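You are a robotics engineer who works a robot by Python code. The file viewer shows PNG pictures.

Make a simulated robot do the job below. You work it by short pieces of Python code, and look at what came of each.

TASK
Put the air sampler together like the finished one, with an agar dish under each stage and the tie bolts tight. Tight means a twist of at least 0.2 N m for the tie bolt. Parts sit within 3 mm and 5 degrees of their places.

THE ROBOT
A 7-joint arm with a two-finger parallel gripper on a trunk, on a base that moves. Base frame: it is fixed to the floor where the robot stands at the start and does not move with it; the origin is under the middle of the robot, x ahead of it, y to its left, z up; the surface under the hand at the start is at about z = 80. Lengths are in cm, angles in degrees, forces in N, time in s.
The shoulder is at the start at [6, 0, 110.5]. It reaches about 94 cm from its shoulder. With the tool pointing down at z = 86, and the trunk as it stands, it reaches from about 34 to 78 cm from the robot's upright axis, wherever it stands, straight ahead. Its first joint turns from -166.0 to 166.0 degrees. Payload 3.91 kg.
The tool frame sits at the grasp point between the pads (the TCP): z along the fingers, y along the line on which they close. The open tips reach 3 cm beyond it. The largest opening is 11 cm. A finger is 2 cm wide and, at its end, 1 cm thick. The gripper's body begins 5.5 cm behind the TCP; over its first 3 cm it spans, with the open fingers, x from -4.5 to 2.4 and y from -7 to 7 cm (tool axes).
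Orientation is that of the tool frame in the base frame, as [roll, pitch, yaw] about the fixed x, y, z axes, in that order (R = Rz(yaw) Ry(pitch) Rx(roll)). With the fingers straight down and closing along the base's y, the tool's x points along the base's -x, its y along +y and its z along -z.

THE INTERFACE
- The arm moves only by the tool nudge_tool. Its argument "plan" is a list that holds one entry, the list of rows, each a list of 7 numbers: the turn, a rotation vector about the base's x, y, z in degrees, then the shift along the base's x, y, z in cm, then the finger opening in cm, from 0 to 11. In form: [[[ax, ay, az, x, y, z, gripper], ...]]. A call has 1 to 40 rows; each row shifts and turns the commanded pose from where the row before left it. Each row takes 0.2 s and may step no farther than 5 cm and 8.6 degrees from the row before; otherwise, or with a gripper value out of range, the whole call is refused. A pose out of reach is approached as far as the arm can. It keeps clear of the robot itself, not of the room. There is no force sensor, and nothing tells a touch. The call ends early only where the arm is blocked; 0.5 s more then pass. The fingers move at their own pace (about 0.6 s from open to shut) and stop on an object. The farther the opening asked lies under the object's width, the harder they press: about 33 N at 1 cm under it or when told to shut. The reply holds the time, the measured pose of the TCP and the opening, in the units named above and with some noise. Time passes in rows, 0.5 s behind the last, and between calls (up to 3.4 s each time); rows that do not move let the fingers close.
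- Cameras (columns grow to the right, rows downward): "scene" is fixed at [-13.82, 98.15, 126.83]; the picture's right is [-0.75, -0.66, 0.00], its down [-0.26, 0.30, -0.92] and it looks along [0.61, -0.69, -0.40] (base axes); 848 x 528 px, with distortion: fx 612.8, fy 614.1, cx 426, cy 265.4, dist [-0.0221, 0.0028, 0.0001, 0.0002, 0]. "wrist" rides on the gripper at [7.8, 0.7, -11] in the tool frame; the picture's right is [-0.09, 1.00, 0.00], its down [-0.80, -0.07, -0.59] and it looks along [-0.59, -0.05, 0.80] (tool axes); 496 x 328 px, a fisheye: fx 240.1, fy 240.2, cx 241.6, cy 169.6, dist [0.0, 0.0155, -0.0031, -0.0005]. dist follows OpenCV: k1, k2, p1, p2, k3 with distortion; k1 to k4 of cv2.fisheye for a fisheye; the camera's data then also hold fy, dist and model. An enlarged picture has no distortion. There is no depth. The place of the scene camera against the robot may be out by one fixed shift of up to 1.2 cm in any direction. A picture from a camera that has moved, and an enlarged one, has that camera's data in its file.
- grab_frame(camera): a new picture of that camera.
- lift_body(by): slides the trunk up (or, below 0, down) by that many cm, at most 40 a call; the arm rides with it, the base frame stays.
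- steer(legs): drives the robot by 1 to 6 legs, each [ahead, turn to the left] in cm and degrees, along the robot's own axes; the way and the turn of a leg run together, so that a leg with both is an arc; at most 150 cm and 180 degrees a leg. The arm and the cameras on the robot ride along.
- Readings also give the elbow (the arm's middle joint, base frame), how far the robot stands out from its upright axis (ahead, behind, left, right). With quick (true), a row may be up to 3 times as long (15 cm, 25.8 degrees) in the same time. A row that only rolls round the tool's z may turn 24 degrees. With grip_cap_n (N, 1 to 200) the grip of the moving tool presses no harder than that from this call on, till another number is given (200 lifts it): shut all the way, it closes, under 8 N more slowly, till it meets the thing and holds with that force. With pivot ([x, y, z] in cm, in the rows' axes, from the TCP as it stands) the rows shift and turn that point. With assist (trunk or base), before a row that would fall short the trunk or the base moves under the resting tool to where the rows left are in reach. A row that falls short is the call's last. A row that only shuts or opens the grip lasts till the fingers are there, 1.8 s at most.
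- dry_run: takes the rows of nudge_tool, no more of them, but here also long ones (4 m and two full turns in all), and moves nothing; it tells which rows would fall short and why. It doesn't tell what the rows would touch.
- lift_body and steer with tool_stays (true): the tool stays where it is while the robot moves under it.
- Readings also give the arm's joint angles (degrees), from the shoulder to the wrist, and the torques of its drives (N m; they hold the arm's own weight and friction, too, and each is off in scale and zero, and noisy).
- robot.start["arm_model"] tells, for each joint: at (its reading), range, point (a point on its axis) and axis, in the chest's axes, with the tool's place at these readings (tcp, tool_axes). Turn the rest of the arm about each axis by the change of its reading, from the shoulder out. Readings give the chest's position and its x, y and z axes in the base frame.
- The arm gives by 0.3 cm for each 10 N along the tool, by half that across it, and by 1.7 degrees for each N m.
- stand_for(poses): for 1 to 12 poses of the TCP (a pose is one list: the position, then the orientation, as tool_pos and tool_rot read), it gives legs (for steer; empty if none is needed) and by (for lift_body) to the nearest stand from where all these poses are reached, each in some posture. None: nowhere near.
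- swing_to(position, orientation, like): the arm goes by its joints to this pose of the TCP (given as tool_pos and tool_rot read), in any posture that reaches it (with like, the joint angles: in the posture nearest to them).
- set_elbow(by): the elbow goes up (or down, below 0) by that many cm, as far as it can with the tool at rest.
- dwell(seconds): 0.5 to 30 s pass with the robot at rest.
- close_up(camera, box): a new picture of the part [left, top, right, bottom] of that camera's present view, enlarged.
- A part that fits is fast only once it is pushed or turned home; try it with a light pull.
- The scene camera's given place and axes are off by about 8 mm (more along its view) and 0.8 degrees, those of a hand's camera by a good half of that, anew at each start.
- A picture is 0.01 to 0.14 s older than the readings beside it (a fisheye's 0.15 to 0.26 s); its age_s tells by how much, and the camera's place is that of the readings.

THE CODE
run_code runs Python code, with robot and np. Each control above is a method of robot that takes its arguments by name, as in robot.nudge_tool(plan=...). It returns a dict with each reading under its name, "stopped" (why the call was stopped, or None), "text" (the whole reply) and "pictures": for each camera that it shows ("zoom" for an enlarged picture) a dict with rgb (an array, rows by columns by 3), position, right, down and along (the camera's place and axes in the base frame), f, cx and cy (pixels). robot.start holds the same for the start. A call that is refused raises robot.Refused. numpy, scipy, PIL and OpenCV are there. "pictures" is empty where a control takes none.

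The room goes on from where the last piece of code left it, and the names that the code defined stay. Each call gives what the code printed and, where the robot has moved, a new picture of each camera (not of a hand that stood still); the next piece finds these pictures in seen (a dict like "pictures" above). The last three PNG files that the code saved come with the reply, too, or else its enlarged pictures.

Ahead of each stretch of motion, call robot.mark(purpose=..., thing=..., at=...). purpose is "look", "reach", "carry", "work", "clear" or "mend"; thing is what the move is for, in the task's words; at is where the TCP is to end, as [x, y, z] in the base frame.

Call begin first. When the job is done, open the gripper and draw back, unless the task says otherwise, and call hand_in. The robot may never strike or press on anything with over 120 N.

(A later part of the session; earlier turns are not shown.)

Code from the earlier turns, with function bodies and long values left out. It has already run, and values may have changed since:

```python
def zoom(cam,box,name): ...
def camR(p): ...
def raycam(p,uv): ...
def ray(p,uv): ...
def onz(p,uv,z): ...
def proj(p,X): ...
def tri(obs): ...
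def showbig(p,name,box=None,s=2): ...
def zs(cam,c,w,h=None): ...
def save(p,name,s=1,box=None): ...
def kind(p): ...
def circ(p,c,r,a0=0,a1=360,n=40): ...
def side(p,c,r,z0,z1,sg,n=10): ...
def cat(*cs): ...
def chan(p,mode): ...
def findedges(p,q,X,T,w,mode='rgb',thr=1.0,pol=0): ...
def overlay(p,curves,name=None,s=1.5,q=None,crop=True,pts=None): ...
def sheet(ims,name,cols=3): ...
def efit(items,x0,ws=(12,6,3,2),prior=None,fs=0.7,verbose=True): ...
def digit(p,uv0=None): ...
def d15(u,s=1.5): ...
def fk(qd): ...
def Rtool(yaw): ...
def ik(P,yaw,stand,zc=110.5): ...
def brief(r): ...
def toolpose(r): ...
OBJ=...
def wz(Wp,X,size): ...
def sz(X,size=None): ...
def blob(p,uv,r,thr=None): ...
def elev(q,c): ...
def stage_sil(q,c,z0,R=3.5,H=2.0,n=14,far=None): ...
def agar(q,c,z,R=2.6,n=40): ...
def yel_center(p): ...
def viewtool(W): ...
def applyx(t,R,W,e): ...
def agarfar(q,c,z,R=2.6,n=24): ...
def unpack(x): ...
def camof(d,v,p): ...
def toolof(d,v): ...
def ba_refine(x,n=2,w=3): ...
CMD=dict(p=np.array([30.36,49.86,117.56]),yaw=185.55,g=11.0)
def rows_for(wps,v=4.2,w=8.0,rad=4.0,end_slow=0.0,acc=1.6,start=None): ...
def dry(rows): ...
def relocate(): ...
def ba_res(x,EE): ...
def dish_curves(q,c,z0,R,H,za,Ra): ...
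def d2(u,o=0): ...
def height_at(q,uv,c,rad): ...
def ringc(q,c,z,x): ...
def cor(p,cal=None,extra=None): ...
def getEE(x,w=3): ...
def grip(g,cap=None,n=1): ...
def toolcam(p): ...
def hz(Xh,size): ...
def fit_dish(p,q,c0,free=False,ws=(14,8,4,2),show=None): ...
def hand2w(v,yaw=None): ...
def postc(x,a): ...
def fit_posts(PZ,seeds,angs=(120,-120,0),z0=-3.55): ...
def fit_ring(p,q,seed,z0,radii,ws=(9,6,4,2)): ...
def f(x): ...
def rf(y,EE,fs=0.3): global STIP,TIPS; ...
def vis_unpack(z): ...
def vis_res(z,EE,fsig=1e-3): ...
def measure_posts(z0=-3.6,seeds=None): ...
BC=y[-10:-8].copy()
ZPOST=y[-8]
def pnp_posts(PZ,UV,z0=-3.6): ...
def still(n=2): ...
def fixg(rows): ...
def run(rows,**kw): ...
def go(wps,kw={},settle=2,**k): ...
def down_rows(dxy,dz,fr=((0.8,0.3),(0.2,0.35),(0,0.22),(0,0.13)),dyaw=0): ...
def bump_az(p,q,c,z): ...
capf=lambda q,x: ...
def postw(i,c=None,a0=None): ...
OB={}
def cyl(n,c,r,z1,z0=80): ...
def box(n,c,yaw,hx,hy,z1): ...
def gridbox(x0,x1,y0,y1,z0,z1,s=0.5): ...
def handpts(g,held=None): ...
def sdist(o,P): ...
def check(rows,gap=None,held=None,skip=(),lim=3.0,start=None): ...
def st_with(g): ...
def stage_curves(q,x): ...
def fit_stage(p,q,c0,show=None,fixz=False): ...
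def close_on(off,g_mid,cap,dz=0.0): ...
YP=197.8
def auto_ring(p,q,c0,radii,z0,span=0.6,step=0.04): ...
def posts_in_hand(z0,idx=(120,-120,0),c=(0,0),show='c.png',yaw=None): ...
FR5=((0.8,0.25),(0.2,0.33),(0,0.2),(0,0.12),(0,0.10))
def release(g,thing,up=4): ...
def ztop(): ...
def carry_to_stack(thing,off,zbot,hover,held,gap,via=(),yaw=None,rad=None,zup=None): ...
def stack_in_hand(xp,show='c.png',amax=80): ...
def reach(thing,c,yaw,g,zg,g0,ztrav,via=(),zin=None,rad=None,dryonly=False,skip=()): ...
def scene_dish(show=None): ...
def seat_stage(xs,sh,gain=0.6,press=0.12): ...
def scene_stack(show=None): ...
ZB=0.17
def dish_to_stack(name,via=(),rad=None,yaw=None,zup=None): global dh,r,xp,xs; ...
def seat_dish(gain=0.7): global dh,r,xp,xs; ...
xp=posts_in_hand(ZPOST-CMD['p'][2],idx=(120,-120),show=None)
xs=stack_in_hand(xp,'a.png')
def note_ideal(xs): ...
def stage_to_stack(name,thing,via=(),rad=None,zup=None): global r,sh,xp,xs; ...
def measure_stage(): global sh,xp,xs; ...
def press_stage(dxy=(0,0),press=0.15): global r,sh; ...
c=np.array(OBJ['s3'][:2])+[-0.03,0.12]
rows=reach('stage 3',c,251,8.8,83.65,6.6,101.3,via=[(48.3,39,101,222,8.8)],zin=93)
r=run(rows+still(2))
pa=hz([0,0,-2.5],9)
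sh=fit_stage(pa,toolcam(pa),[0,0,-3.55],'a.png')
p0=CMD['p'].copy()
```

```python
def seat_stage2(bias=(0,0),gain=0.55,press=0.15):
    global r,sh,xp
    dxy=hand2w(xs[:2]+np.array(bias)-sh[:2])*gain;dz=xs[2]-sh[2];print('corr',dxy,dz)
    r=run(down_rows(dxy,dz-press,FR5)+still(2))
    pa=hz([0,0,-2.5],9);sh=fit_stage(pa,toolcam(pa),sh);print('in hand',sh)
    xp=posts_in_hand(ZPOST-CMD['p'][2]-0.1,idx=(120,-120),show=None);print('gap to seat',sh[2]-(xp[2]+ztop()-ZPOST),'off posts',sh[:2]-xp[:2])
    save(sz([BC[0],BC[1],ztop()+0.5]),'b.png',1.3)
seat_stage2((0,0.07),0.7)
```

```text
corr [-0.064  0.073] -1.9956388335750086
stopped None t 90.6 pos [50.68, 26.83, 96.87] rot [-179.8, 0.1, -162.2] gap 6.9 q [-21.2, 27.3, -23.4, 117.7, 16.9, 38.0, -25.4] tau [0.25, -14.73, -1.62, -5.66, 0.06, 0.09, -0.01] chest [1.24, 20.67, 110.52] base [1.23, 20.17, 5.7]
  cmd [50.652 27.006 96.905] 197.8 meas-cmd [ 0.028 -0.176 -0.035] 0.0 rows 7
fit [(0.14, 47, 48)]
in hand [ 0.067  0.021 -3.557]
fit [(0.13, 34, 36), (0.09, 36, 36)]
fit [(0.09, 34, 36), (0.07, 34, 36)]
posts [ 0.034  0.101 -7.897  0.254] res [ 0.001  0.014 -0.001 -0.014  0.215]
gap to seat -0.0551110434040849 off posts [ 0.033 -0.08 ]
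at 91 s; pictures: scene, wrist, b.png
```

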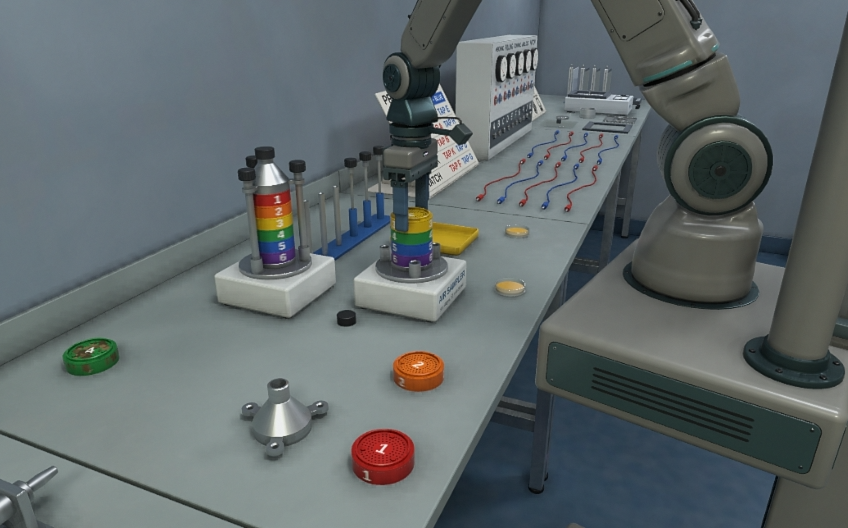

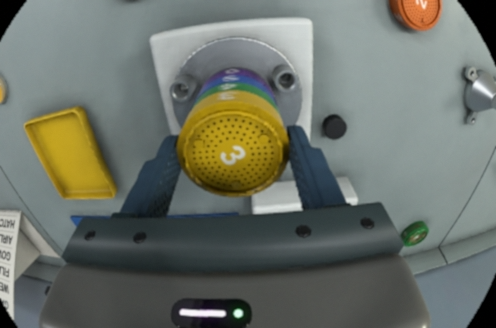

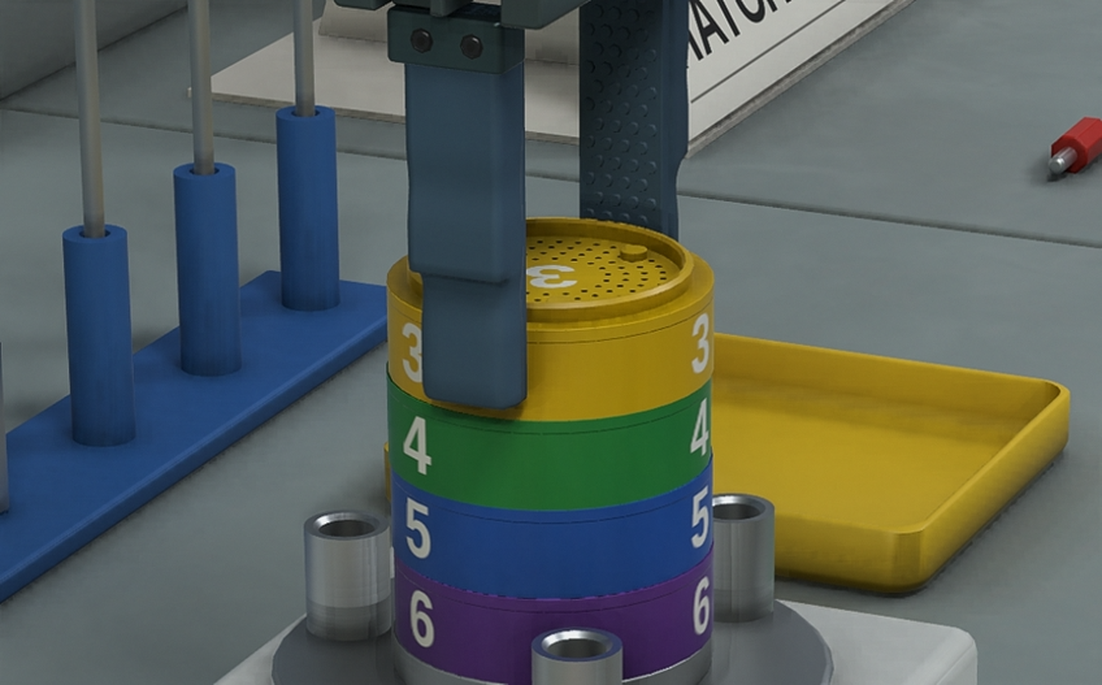

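```python
NST=4;cyl('stack',BC,3.5,ztop()+0.4);OB.pop('topdish',None)
c=np.array(OBJ['dB'][:2])+[0.03,-0.15]
rows=reach('agar dish',c,YP,7.0,83.65,8.2,101.8,via=[(c[0]+2,c[1]+2.5,99,YP,7.4)],zin=92);dry(rows)
r=release(8.2,'stage 3')
robot.mark(purpose='reach',thing='agar dish',at=[c[0],c[1],83.6])
r=run(rows+still(2))
pa=hz([0,0,-2.8],7.5);dh=fit_dish(pa,toolcam(pa),[0,0,-3.55],show='a.png');print(dh)
scene_stack('b.png')
```

```text
clearance {'stack': (0.55, 0), 'dB': (0.6, 11)}
every row is in reach
stopped None t 91.2 pos [50.58, 26.97, 96.95] rot [-179.9, 0.0, -162.2] gap 8.19 q [-21.0, 27.4, -23.2, 117.7, 17.1, 38.0, -25.6] tau [0.11, -16.63, -2.24, -6.29, -0.03, 0.09, 0.02] chest [1.26, 20.68, 110.51] base [1.23, 20.17, 5.7]
  cmd [50.652 27.006 96.905] 197.8 meas-cmd [-0.072 -0.036  0.045] 0.0 rows 1
stopped None t 94.2 pos [39.62, 12.64, 83.51] rot [-179.9, 0.0, -162.2] gap 6.99 q [15.1, 37.5, -6.0, 136.5, 29.8, 7.1, -61.6] tau [0.24, -16.84, -0.34, -1.83, 0.07, -0.04, 0.01] chest [1.26, 20.66, 110.51] base [1.22, 20.17, 5.7]
  cmd [39.725 12.767 83.65 ] 197.8 meas-cmd [-0.105 -0.127 -0.14 ] 0.0 rows 14
fit [(0.32, 24, 24), (0.41, 18, 24), (0.5, 23, 24)]
[ 0.155  0.177 -3.608]
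scene stack (sideways, height error) [(-0.02, 0.01), (0.01, 0.02), (0.05, 0.01), (0.01, -0.03)]
at 94 s; pictures: scene, wrist, a.png, b.png
```

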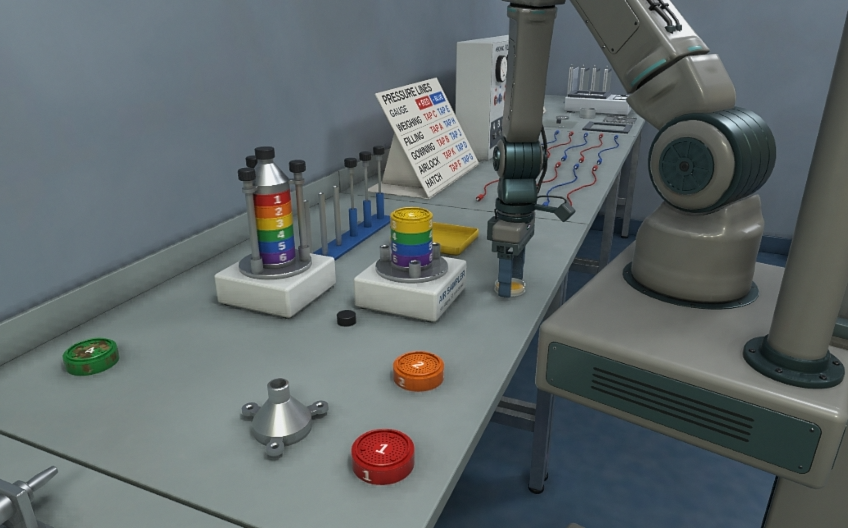

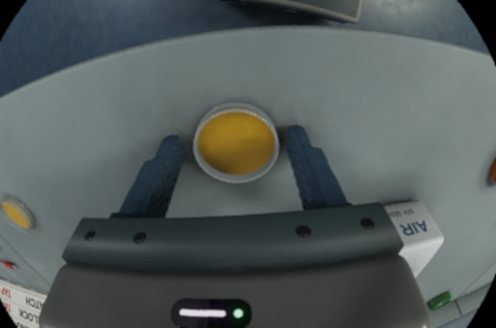

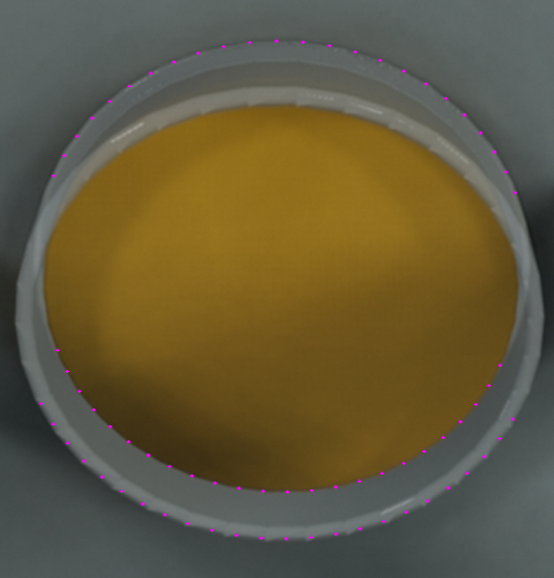

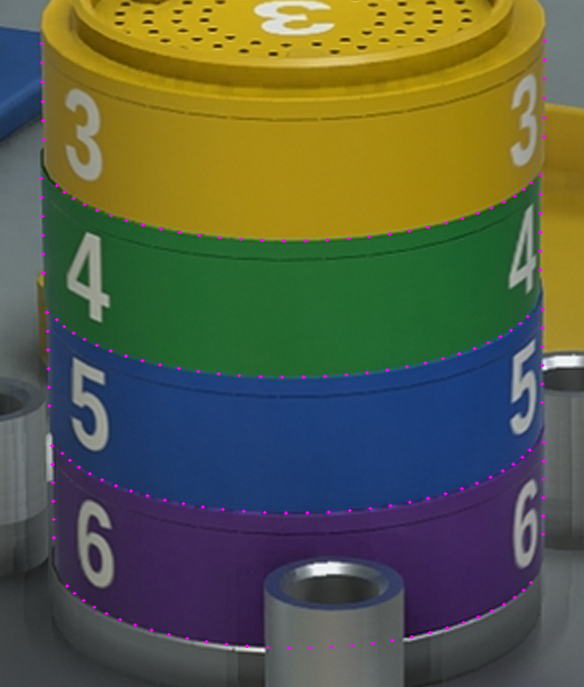

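```python
_grip=grip
def dish_to_stack(name,via=(),rad=None,yaw=None,zup=None,shift=None):
    global dh,xp,xs,r
    r=grip(0,12) if shift is None else close_on(shift,6.3,12)
    OB.pop(name,None)
    pa=hz([0,0,-2.8],7.5);dh=fit_dish(pa,toolcam(pa),[0.05,0,dh[2]]);print('in hand',dh)
    assert 5.2<r['finger_gap']<5.6
    rows=carry_to_stack('agar dish',dh,ztop()+ZB,0.8,[(2.75,-3.6,-2.3)],5.5,via=via,rad=rad,yaw=yaw,zup=zup)
    r=run(rows+still(2))
    pa=hz([0,0,-2.8],7.5);dh=fit_dish(pa,toolcam(pa),dh);print('in hand',dh)
    xp=posts_in_hand(ZPOST-CMD['p'][2],idx=(120,-120),show=None);xs=stack_in_hand(xp,'c.png');print('off',dh[:2]-xs[:2],'above bumps',dh[2]-xs[2]-ZB);note_ideal(xs)
BCMD=np.array([50.76,27.03]);p0=CMD['p'].copy()
dish_to_stack('dB',via=[(p0[0]+0.1,p0[1]+0.2,92,YP,0),(p0[0]+3,p0[1]+4,102,YP,0)],rad=[4,5,1.8],shift=(0.09,0.12))
```

```text
stopped None t 95.9 pos [39.67, 12.82, 83.63] rot [-179.9, 0.0, -162.3] gap 5.43 q [14.7, 37.4, -6.0, 136.5, 29.8, 7.2, -61.3] tau [0.03, -16.68, -0.51, -1.66, 0.07, -0.04, -0.03] chest [1.27, 20.66, 110.51] base [1.23, 20.17, 5.7]
  cmd [39.774 12.909 83.65 ] 197.8 meas-cmd [-0.104 -0.089 -0.02 ] -0.1 rows 2
fit [(0.24, 24, 24), (0.24, 18, 24), (0.59, 18, 24)]
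in hand [ 0.079  0.01  -3.661]
clearance {'stack': (0.63, 10)}
stopped None t 98.6 pos [50.75, 26.83, 100.08] rot [-179.9, 0.0, -162.3] gap 5.43 q [-23.3, 24.1, -25.9, 116.4, 15.1, 42.7, -24.0] tau [0.21, -16.18, -1.58, -6.15, 0.03, -0.03, -0.09] chest [1.26, 20.68, 110.53] base [1.22, 20.17, 5.7]
  cmd [ 50.688  26.996 100.131] 197.8 meas-cmd [ 0.062 -0.166 -0.051] -0.1 rows 13
fit [(0.19, 24, 24), (0.45, 17, 24), (0.5, 19, 24)]
in hand [ 0.072  0.015 -3.656]
fit [(0.08, 32, 36), (0.07, 36, 36)]
fit [(0.14, 35, 36), (0.08, 33, 36)]
posts [  0.018   0.157 -10.982   0.293] res [ 0.002  0.018 -0.002 -0.018  0.254]
fit [(0.16, 24, 24), (0.83, 7, 12)]
stack [ 0.013  0.081 -4.59 ]
off [ 0.059 -0.066] above bumps 0.7637214890553888
ideal [50.675 27.077]
at 99 s; pictures: scene, wrist, c.png
```

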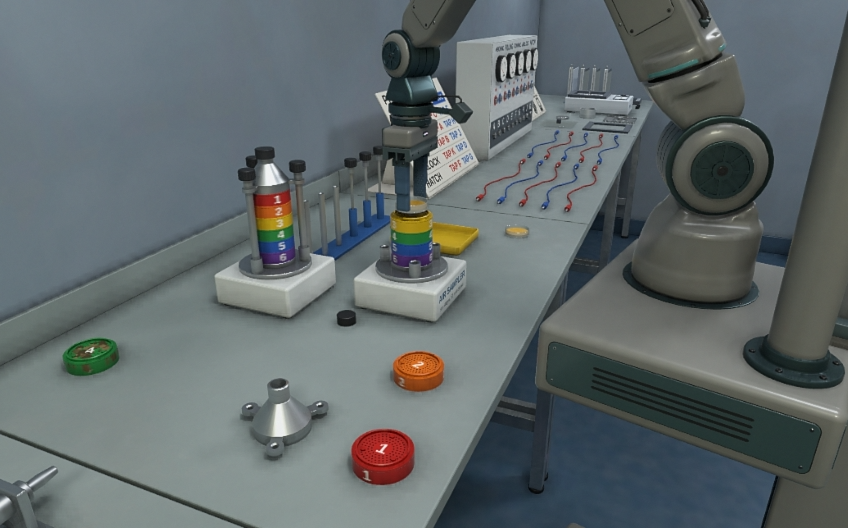

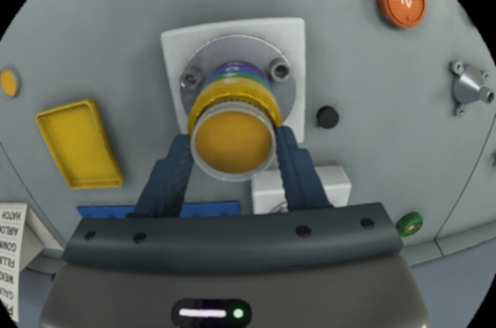

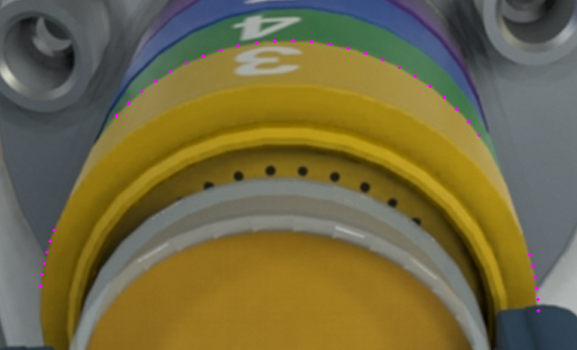

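```python
seat_dish(0.4);note_ideal(xs)
```

```text
corr [-0.031  0.018] -0.763721489055389
stopped None t 99.9 pos [50.65, 26.97, 99.19] rot [-179.9, 0.0, -162.3] gap 5.43 q [-23.0, 24.9, -25.4, 116.8, 15.6, 41.5, -24.3] tau [-0.06, -16.16, -1.82, -6.24, 0.04, 0.06, -0.02] chest [1.27, 20.68, 110.53] base [1.23, 20.17, 5.7]
  cmd [50.657 27.014 99.337] 197.8 meas-cmd [-0.007 -0.044 -0.147] -0.1 rows 6
fit [(0.22, 24, 24), (0.27, 20, 24), (0.39, 23, 24)]
in hand [ 0.067  0.016 -3.651]
fit [(0.12, 32, 36), (0.06, 36, 36)]
fit [(0.13, 35, 36), (0.08, 36, 36)]
posts [  0.075   0.109 -10.222   0.279] res [ 0.002  0.016 -0.002 -0.017  0.241]
fit [(0.17, 24, 24), (0.72, 7, 12)]
stack [ 0.075  0.04  -3.829]
off [-0.009 -0.024] above bumps 0.008228578474798104
ideal [50.717 27.075]
at 100 s; pictures: scene, wrist, a.png
```

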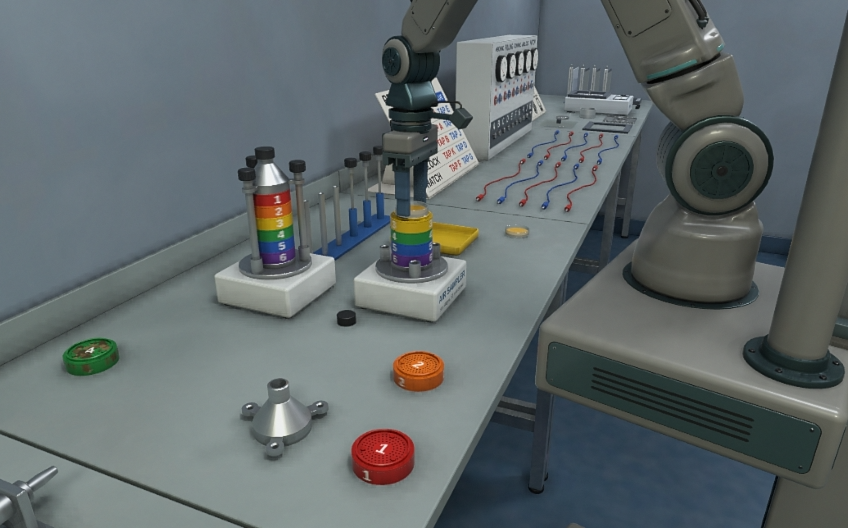

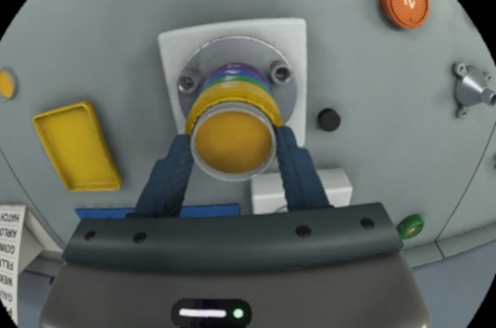

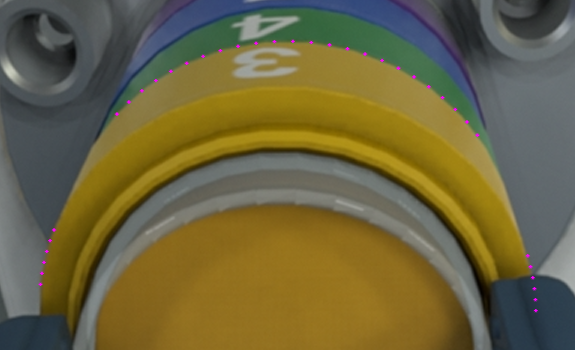

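```python
cyl('topdish',BC,2.75,ztop()+1.5)
c=np.array(OBJ['s2'][:2])+[0.0,0.15]
rows=reach('stage 2',c,211,8.8,83.68,6.6,103.3,via=[(41,37,101.5,205,8.8)],zin=92);dry(rows)
r=release(6.6,'agar dish')
robot.mark(purpose='reach',thing='stage 2',at=[c[0],c[1],83.6])
r=run(rows+still(2))
pa=hz([0,0,-2.5],9);sh=fit_stage(pa,toolcam(pa),[0,0,-3.55],'a.png');print(sh)
scene_dish('b.png')
```

```text
clearance {'topdish': (0.5, 0), 'stack': (0.72, 0), 's2': (0.77, 10)}
every row is in reach
stopped None t 100.5 pos [50.65, 26.98, 99.18] rot [-179.9, 0.0, -162.3] gap 6.64 q [-23.0, 24.9, -25.4, 116.8, 15.6, 41.5, -24.3] tau [-0.03, -15.54, -1.62, -6.38, 0.04, 0.07, -0.02] chest [1.27, 20.67, 110.53] base [1.23, 20.17, 5.7]
  cmd [50.657 27.014 99.337] 197.8 meas-cmd [-0.007 -0.034 -0.157] -0.1 rows 1
stopped None t 103.6 pos [33.53, 44.79, 83.44] rot [-179.8, 0.0, -149.3] gap 8.79 q [-41.1, 38.4, -5.3, 133.7, 21.1, 8.7, -9.1] tau [0.63, -17.21, -0.36, -2.18, 0.08, 0.01, -0.07] chest [1.26, 20.68, 110.55] base [1.22, 20.17, 5.7]
  cmd [33.66 44.76 83.68] 211.0 meas-cmd [-0.13  0.03 -0.24] -0.3 rows 15
fit [(0.25, 48, 48)]
[-0.042 -0.057 -3.44 ]
fit [(2.32, 1, 24), (0.75, 14, 24), (1.45, 3, 10)]
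scene dish: offset [-0.039 -0.035] above bumps -0.02 tilt [-2.807  0.025]
at 104 s; pictures: scene, wrist, a.png, b.png
```

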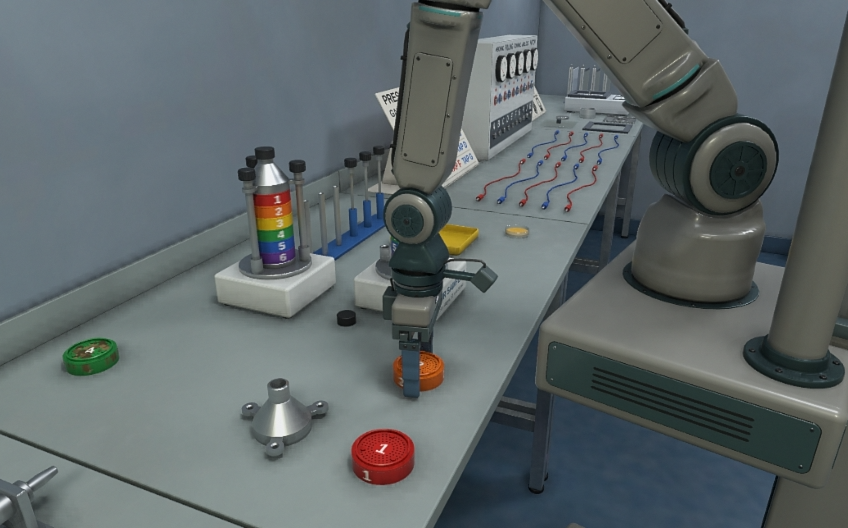

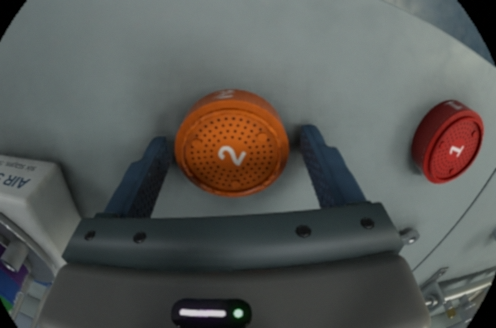

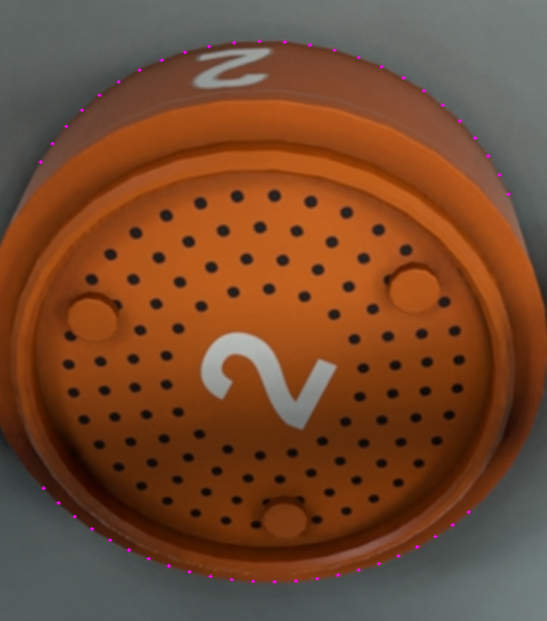

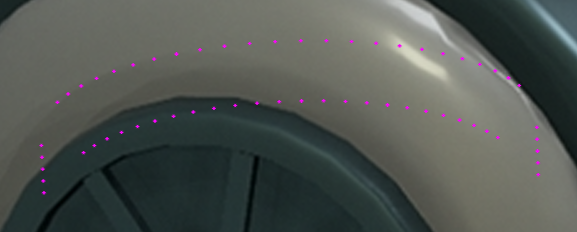

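```python
BCMD=np.array([50.72,27.09]);p0=CMD['p'].copy()
stage_to_stack('s2','stage 2',via=[(p0[0],p0[1],93,210,0),(41,37,103,204,0)],rad=[5,5,1.8])
save(sz([BC[0],BC[1],ztop()+0.5]),'b.png',1.3)
```

```text
stopped None t 104.8 pos [33.4, 44.7, 83.48] rot [-179.8, 0.0, -149.3] gap 6.88 q [-41.0, 38.4, -5.3, 133.6, 21.0, 8.7, -9.2] tau [-0.18, -16.29, -0.17, -2.85, 0.07, 0.14, -0.02] chest [1.27, 20.68, 110.55] base [1.23, 20.17, 5.7]
  cmd [33.66 44.76 83.68] 211.0 meas-cmd [-0.26 -0.06 -0.2 ] -0.3 rows 1
fit [(0.22, 47, 48)]
in hand [ 0.012  0.02  -3.417]
clearance {'topdish': (0.71, 12), 'stack': (1.42, 12)}
stopped None t 107.9 pos [50.66, 27.0, 100.71] rot [179.8, -0.2, -162.4] gap 6.88 q [-24.7, 23.6, -27.6, 115.8, 15.6, 44.3, -24.3] tau [-0.38, -15.94, -2.09, -6.74, -0.05, -0.04, -0.01] chest [1.26, 20.67, 110.5] base [1.23, 20.17, 5.7]
  cmd [ 50.715  27.067 100.917] 197.8 meas-cmd [-0.055 -0.067 -0.207] -0.2 rows 15
fit [(0.33, 43, 48)]
in hand [ 0.     0.016 -3.418]
fit [(0.09, 31, 36), (0.1, 36, 36)]
fit [(0.13, 31, 36), (0.08, 33, 36)]
posts [  0.009   0.033 -11.723   0.44 ] res [ 0.003  0.029 -0.003 -0.029  0.401]
fit [(0.18, 24, 24), (0.36, 12, 12)]
stack [-0.005 -0.009 -5.33 ]
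off [0.006 0.025] above 1.9119192646006482
ideal [50.712 27.057]
at 108 s; pictures: scene, wrist, c.png, b.png
```

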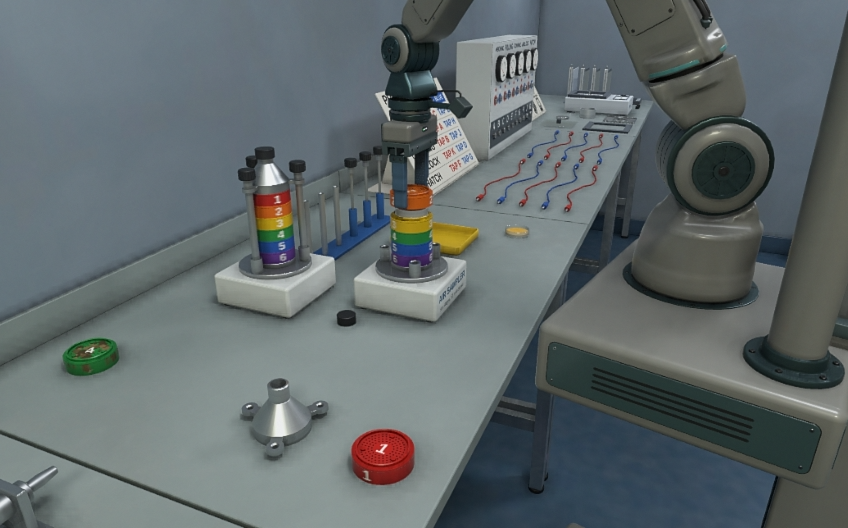

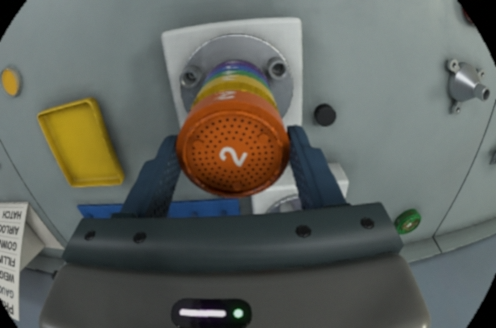

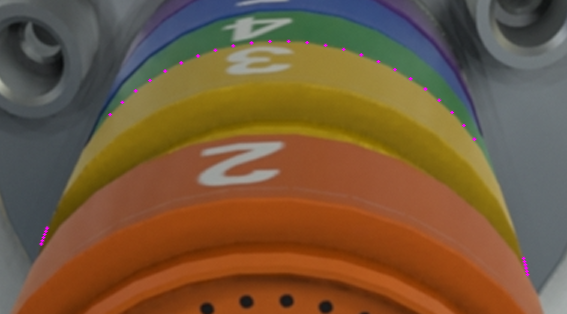

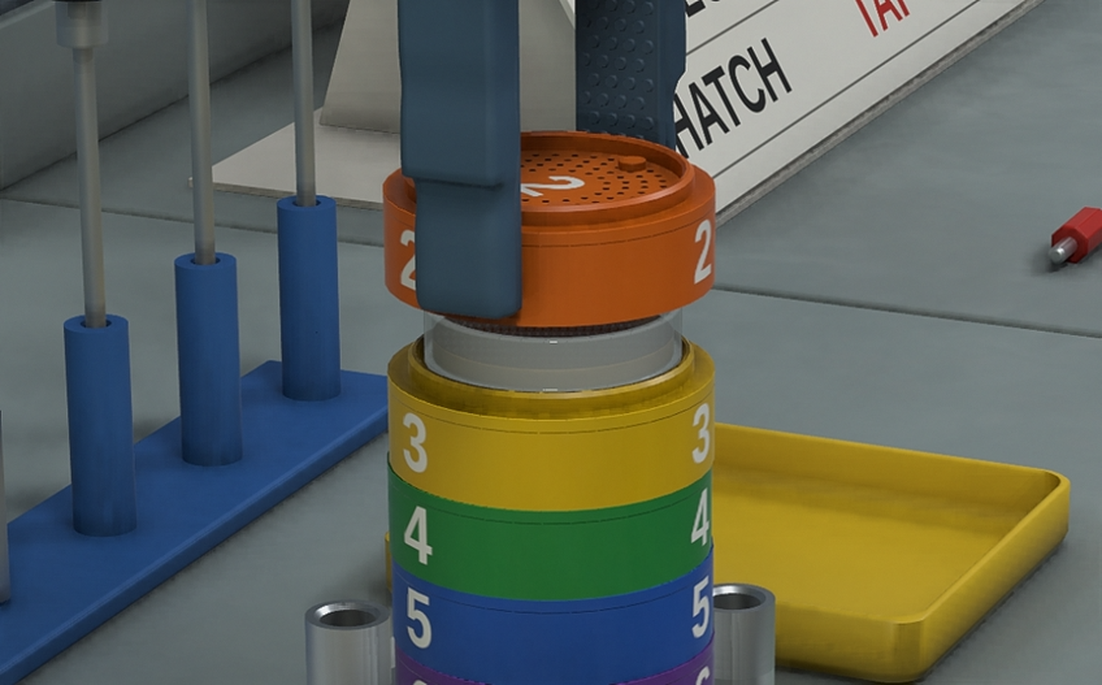

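```python
seat_stage2((0,0.03),0.5)
```

```text
corr [-0.003  0.002] -1.9119192646006482
stopped None t 109.4 pos [50.6, 26.96, 98.81] rot [-179.9, 0.1, -162.5] gap 6.88 q [-23.8, 25.7, -26.5, 116.8, 16.9, 41.2, -25.3] tau [0.0, -15.19, -1.93, -5.6, 0.02, -0.07, -0.02] chest [1.25, 20.67, 110.5] base [1.23, 20.17, 5.7]
  cmd [50.711 27.069 98.855] 197.8 meas-cmd [-0.111 -0.109 -0.045] -0.3 rows 7
fit [(0.24, 45, 48)]
in hand [ 0.018  0.018 -3.434]
fit [(0.13, 31, 36), (0.06, 36, 36)]
fit [(0.09, 35, 36), (0.08, 35, 36)]
posts [ 0.013  0.037 -9.758  0.413] res [ 0.002  0.025 -0.003 -0.026  0.375]
gap to seat -0.0704730694455793 off posts [ 0.005 -0.019]
at 109 s; pictures: scene, wrist, b.png
```

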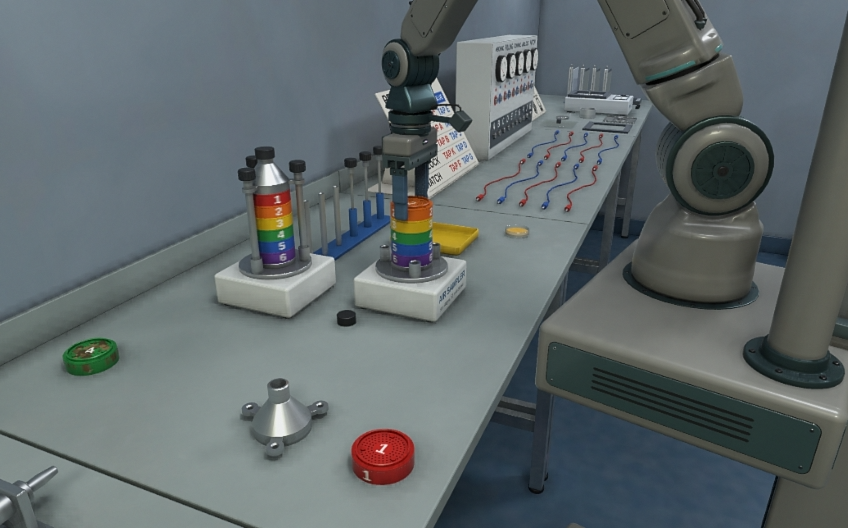

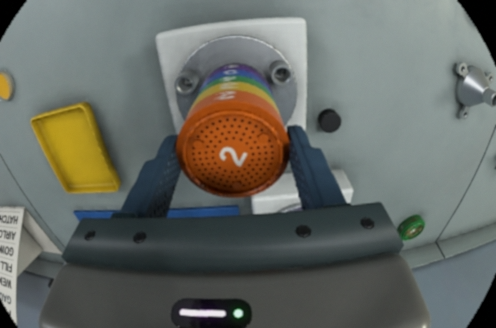

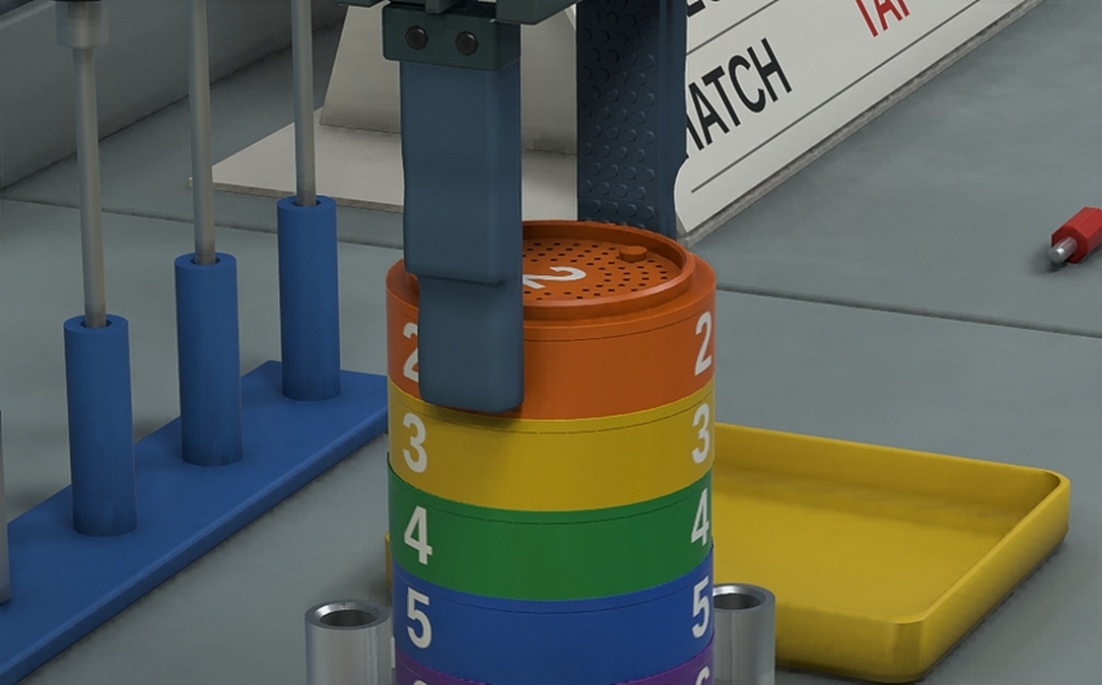

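```python
NST=5;HP=1.985;ZSEAT=87.49;cyl('stack',BC,3.5,ztop()+0.4);OB.pop('topdish',None)
c=np.array(OBJ['dC'][:2])+[0.1,-0.05]
rows=reach('agar dish',c,YP,7.3,83.68,8.2,103.6,via=[(52.5,10,101,YP,7.6)],zin=92,rad=[2.5,6,5]);dry(rows)
r=release(8.2,'stage 2')
robot.mark(purpose='reach',thing='agar dish',at=[c[0],c[1],83.6])
r=run(rows+still(2))
pa=hz([0,0,-2.8],7.5);dh=fit_dish(pa,toolcam(pa),[0,0,-3.55],show='a.png');print(dh)
scene_stack('b.png')
```

```text
clearance {'stack': (0.51, 0), 'dC': (0.82, 15)}
every row is in reach
stopped None t 110.0 pos [50.67, 26.97, 98.64] rot [-179.8, 0.1, -162.5] gap 8.22 q [-23.8, 25.7, -26.5, 117.1, 16.9, 40.9, -25.3] tau [0.24, -15.61, -1.62, -6.64, 0.1, 0.13, -0.02] chest [1.27, 20.67, 110.49] base [1.23, 20.17, 5.7]
  cmd [50.711 27.069 98.855] 197.8 meas-cmd [-0.041 -0.099 -0.215] -0.3 rows 1
stopped None t 113.9 pos [54.93, -13.17, 83.58] rot [-179.9, 0.1, -162.4] gap 7.36 q [27.5, 58.1, -21.8, 84.4, 27.5, 42.7, -72.4] tau [-0.24, -24.73, -2.97, -6.08, 0.0, 0.05, 0.0] chest [1.27, 20.66, 110.48] base [1.23, 20.17, 5.7]
  cmd [ 54.999 -13.017  83.68 ] 197.8 meas-cmd [-0.069 -0.153 -0.1  ] -0.2 rows 19
fit [(0.4, 24, 24), (0.68, 18, 24), (0.4, 24, 24)]
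[ 0.325 -0.02  -3.716]
scene stack (sideways, height error) [(-0.01, 0.01), (0.01, 0.04), (0.05, 0.04), (0.01, 0.02), (0.0, 0.03)]
at 114 s; pictures: scene, wrist, a.png, b.png
```

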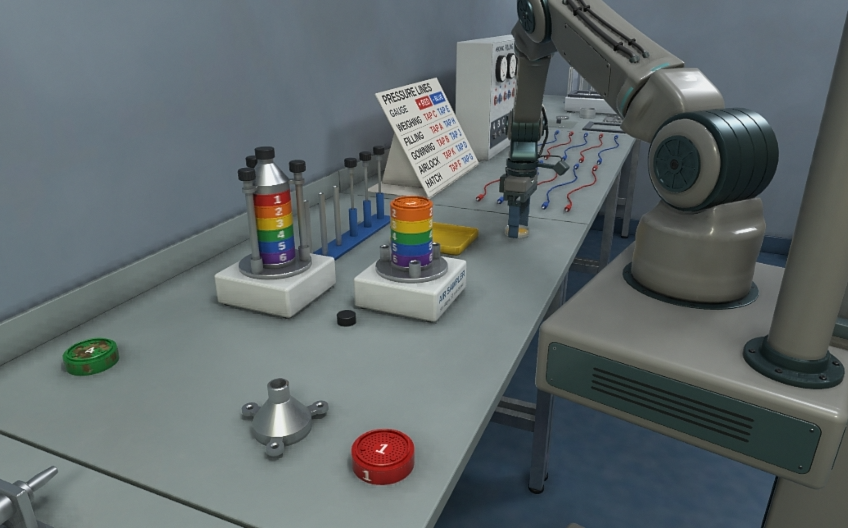

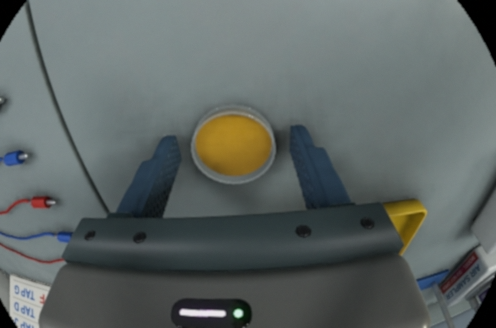

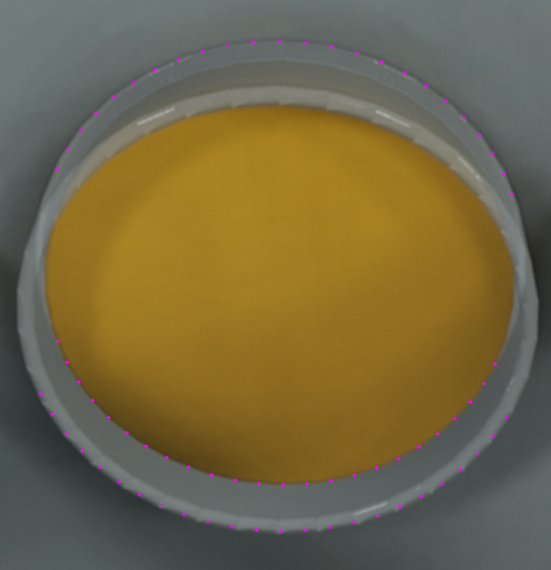

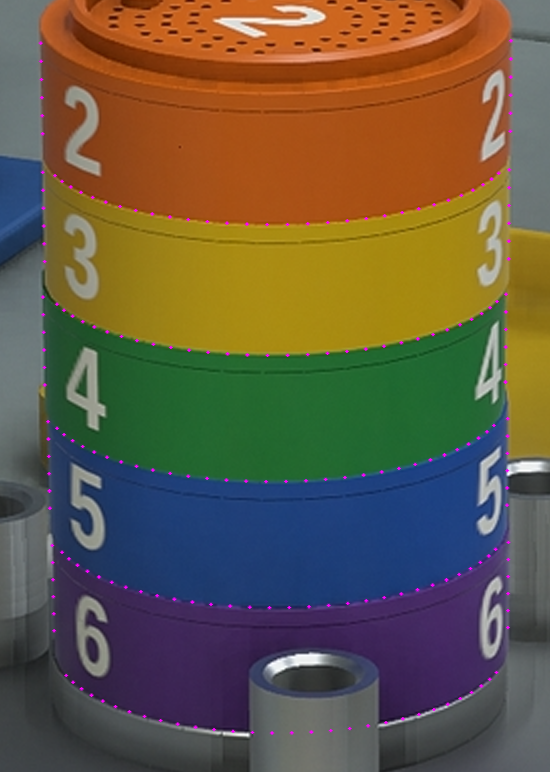

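```python
pl=zs('wrist',(463,275),50);save(np.ascontiguousarray(np.rot90(pl['rgb'],2)),'b.png',2)
CMD0=CMD['p'].copy()
w=hand2w((0.24,0));r=run([[0,0,0,w[0],w[1],-0.1,6.3]],grip_cap_n=12) if False else r
def dish_to_stack(name,via=(),rad=None,yaw=None,zup=None,shift=None,dz=0):
    global dh,xp,xs,r
    r=grip(0,12) if shift is None else close_on(shift,6.3,12,dz)
    OB.pop(name,None)
    pa=hz([0,0,-2.8],7.5);dh=fit_dish(pa,toolcam(pa),[0.05,0,dh[2]-dz]);print('in hand',dh)
    assert 5.2<r['finger_gap']<5.6
    rows=carry_to_stack('agar dish',dh,ztop()+ZB,0.8,[(2.75,-3.6,-2.3)],5.5,via=via,rad=rad,yaw=yaw,zup=zup)
    r=run(rows+still(2))
    pa=hz([0,0,-2.8],7.5);dh=fit_dish(pa,toolcam(pa),dh);print('in hand',dh)
    xp=posts_in_hand(ZPOST-CMD['p'][2],idx=(120,-120),show=None);xs=stack_in_hand(xp,'c.png');print('off',dh[:2]-xs[:2],'above bumps',dh[2]-xs[2]-ZB);note_ideal(xs)
BCMD=np.array([50.74,27.07]);p0=CMD['p'].copy()
dish_to_stack('dC',via=[(p0[0]+0.2,p0[1]+0.5,92,YP,0),(52.5,10,103.5,YP,0)],rad=[5,6,1.8],shift=(0.24,0),dz=-0.1)
```

```text
stopped None t 115.8 pos [55.12, -13.14, 83.54] rot [-179.9, 0.0, -162.5] gap 5.44 q [27.4, 58.5, -21.8, 83.8, 27.5, 42.9, -72.0] tau [-0.05, -25.24, -3.15, -6.27, -0.05, 0.11, 0.02] chest [1.28, 20.65, 110.48] base [1.23, 20.17, 5.7]
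  cmd [ 55.228 -12.944  83.58 ] 197.8 meas-cmd [-0.108 -0.196 -0.04 ] -0.3 rows 2
fit [(0.37, 24, 24), (0.36, 17, 24), (0.51, 21, 24)]
in hand [ 0.028  0.011 -3.568]
clearance {'stack': (0.54, 15)}
stopped None t 119.5 pos [50.5, 26.96, 101.82] rot [-179.8, 0.0, -162.5] gap 5.44 q [-24.4, 22.2, -26.8, 115.8, 13.7, 45.1, -22.5] tau [0.53, -15.65, -1.41, -6.74, 0.05, 0.09, -0.1] chest [1.28, 20.65, 110.52] base [1.23, 20.17, 5.7]
  cmd [ 50.716  27.051 101.953] 197.8 meas-cmd [-0.216 -0.091 -0.133] -0.3 rows 18
fit [(0.27, 24, 24), (0.67, 13, 24), (0.47, 21, 24)]
in hand [ 0.012  0.017 -3.556]
fit [(0.1, 34, 36), (0.07, 36, 36)]
fit [(0.13, 34, 36), (0.06, 33, 36)]
posts [  0.093  -0.008 -12.869   0.376] res [ 0.003  0.025 -0.003 -0.026  0.337]
fit [(0.16, 21, 24), (0.5, 9, 12)]
stack [ 0.093 -0.059 -4.56 ]
off [-0.08   0.076] above bumps 0.8337787608713517
ideal [50.822 27.023]
at 120 s; pictures: scene, wrist, b.png, c.png
```

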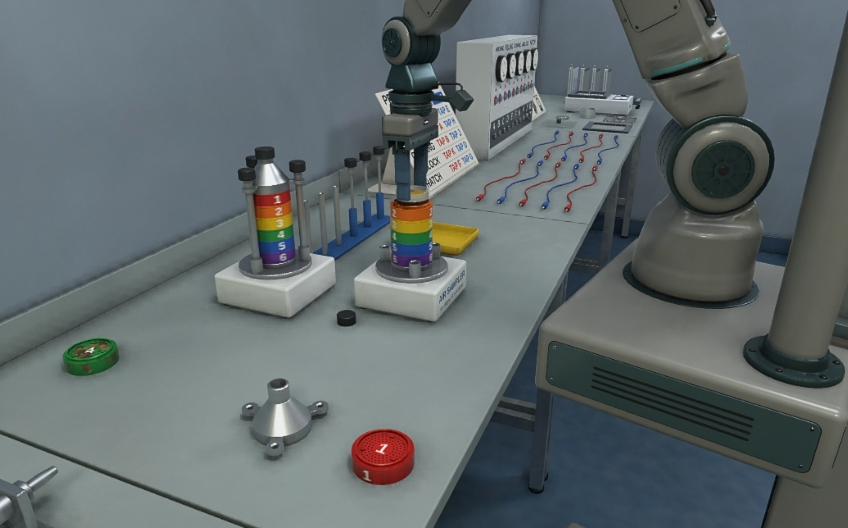

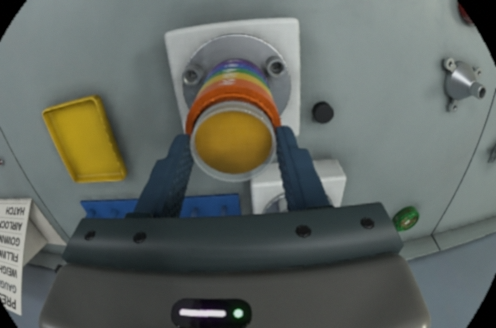

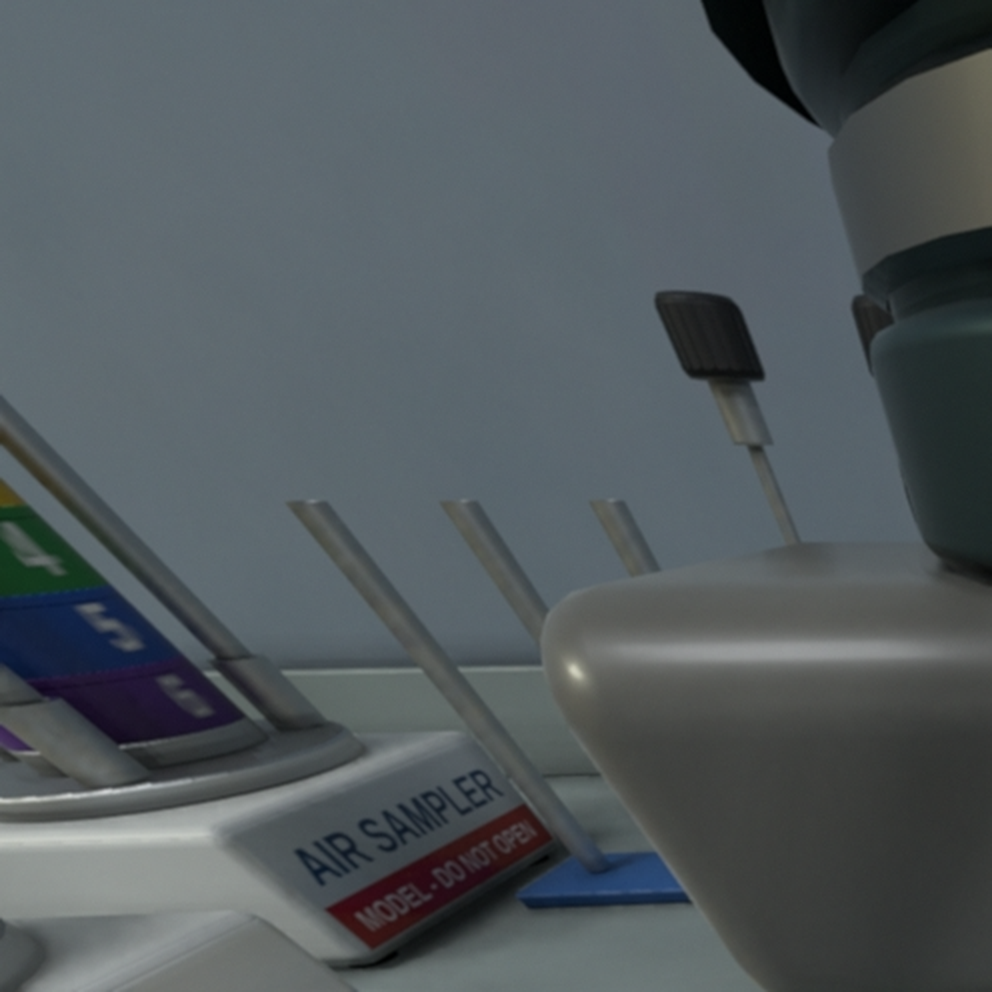

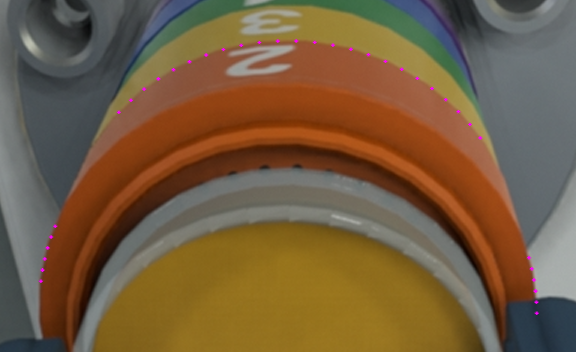

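```python
seat_dish(0.35);note_ideal(xs)
```

```text
corr [ 0.035 -0.017] -0.8337787608713518
stopped None t 120.8 pos [50.65, 26.95, 101.0] rot [-179.9, 0.1, -162.5] gap 5.44 q [-23.9, 23.1, -26.4, 116.0, 14.3, 44.0, -23.1] tau [0.19, -14.88, -1.65, -5.42, -0.01, 0.13, -0.06] chest [1.27, 20.65, 110.52] base [1.23, 20.17, 5.7]
  cmd [ 50.751  27.034 101.089] 197.8 meas-cmd [-0.101 -0.084 -0.089] -0.3 rows 6
fit [(0.28, 24, 24), (0.79, 15, 24), (0.97, 12, 24)]
in hand [ 0.025  0.017 -3.57 ]
fit [(0.11, 34, 36), (0.07, 36, 36)]
fit [(0.1, 32, 36), (0.09, 34, 36)]
posts [  0.064   0.053 -12.009   0.355] res [ 0.002  0.023 -0.002 -0.023  0.317]
fit [(0.19, 20, 24), (0.43, 7, 12)]
stack [ 0.068  0.011 -3.7  ]
off [-0.043  0.006] above bumps -0.039269469125200546
ideal [50.812 27.066]
at 121 s; pictures: scene, wrist, a.png
```

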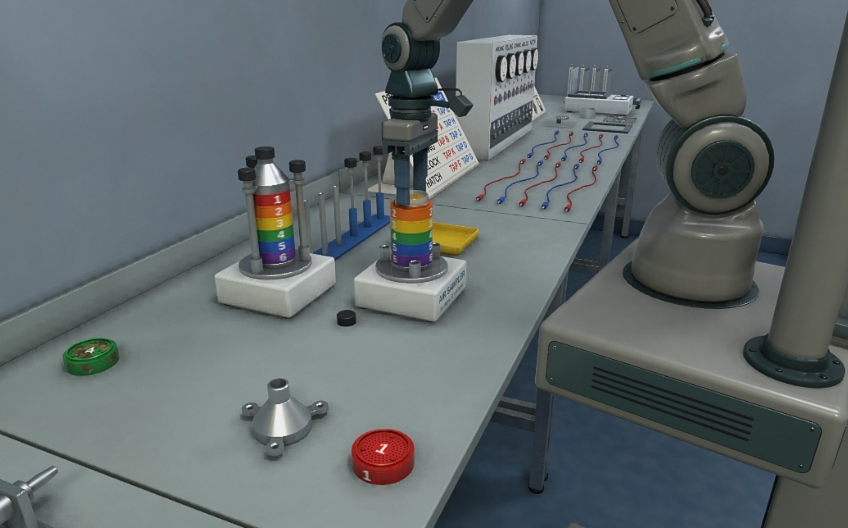

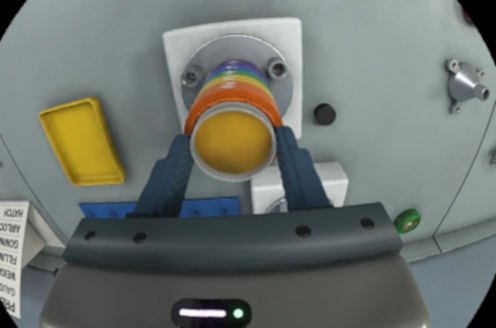

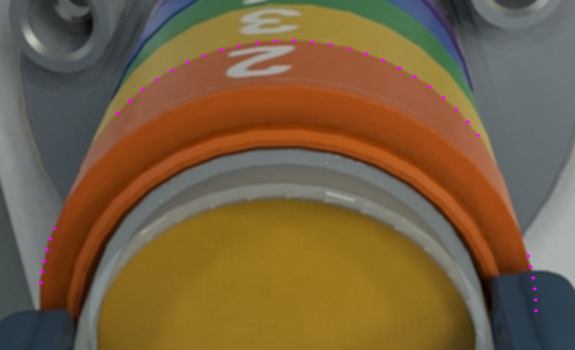

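```python
cyl('topdish',BC,2.75,ztop()+1.5);box('torso',[1.25-4,20.7-0.4],5.6,21,21,94.6)
c=np.array(OBJ['s1'][:2])+[-0.05,0.25]
rows=reach('stage 1',c,225,8.8,83.7,6.6,105.2,via=[(36,46,102,212,8.8)],zin=92,rad=[2.5,6,5]);dry(rows)
r=release(6.6,'agar dish')
robot.mark(purpose='reach',thing='stage 1',at=[c[0],c[1],83.6])
r=run(rows+still(2))
pa=hz([0,0,-2.5],9);sh=fit_stage(pa,toolcam(pa),[0,0,-3.55],'a.png');print(sh)
save(sz([BC[0],BC[1],ztop()+0.5]),'b.png',1.3)
```

```text
clearance {'topdish': (0.51, 0), 'stack': (0.56, 0), 's1': (0.69, 14)}
every row is in reach
stopped None t 121.4 pos [50.6, 27.06, 100.9] rot [-179.9, 0.0, -162.5] gap 6.63 q [-23.8, 23.2, -26.3, 116.1, 14.4, 43.8, -23.2] tau [-0.27, -15.39, -1.64, -6.59, 0.01, 0.08, -0.02] chest [1.28, 20.65, 110.51] base [1.23, 20.17, 5.7]
  cmd [ 50.751  27.034 101.089] 197.8 meas-cmd [-0.151  0.026 -0.189] -0.3 rows 1
stopped None t 125.4 pos [24.97, 60.51, 83.46] rot [-179.7, -0.1, -135.0] gap 8.78 q [-65.3, 42.4, -6.4, 119.2, 12.9, 19.1, 8.9] tau [-0.17, -19.33, -0.83, -3.95, 0.05, 0.07, 0.03] chest [1.19, 20.75, 110.42] base [1.23, 20.17, 5.7]
  cmd [25.224 60.407 83.7  ] 225.0 meas-cmd [-0.254  0.103 -0.24 ] 0.0 rows 19
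fit [(0.17, 48, 48)]
[-0.166  0.011 -3.558]
at 125 s; pictures: scene, wrist, a.png, b.png
```

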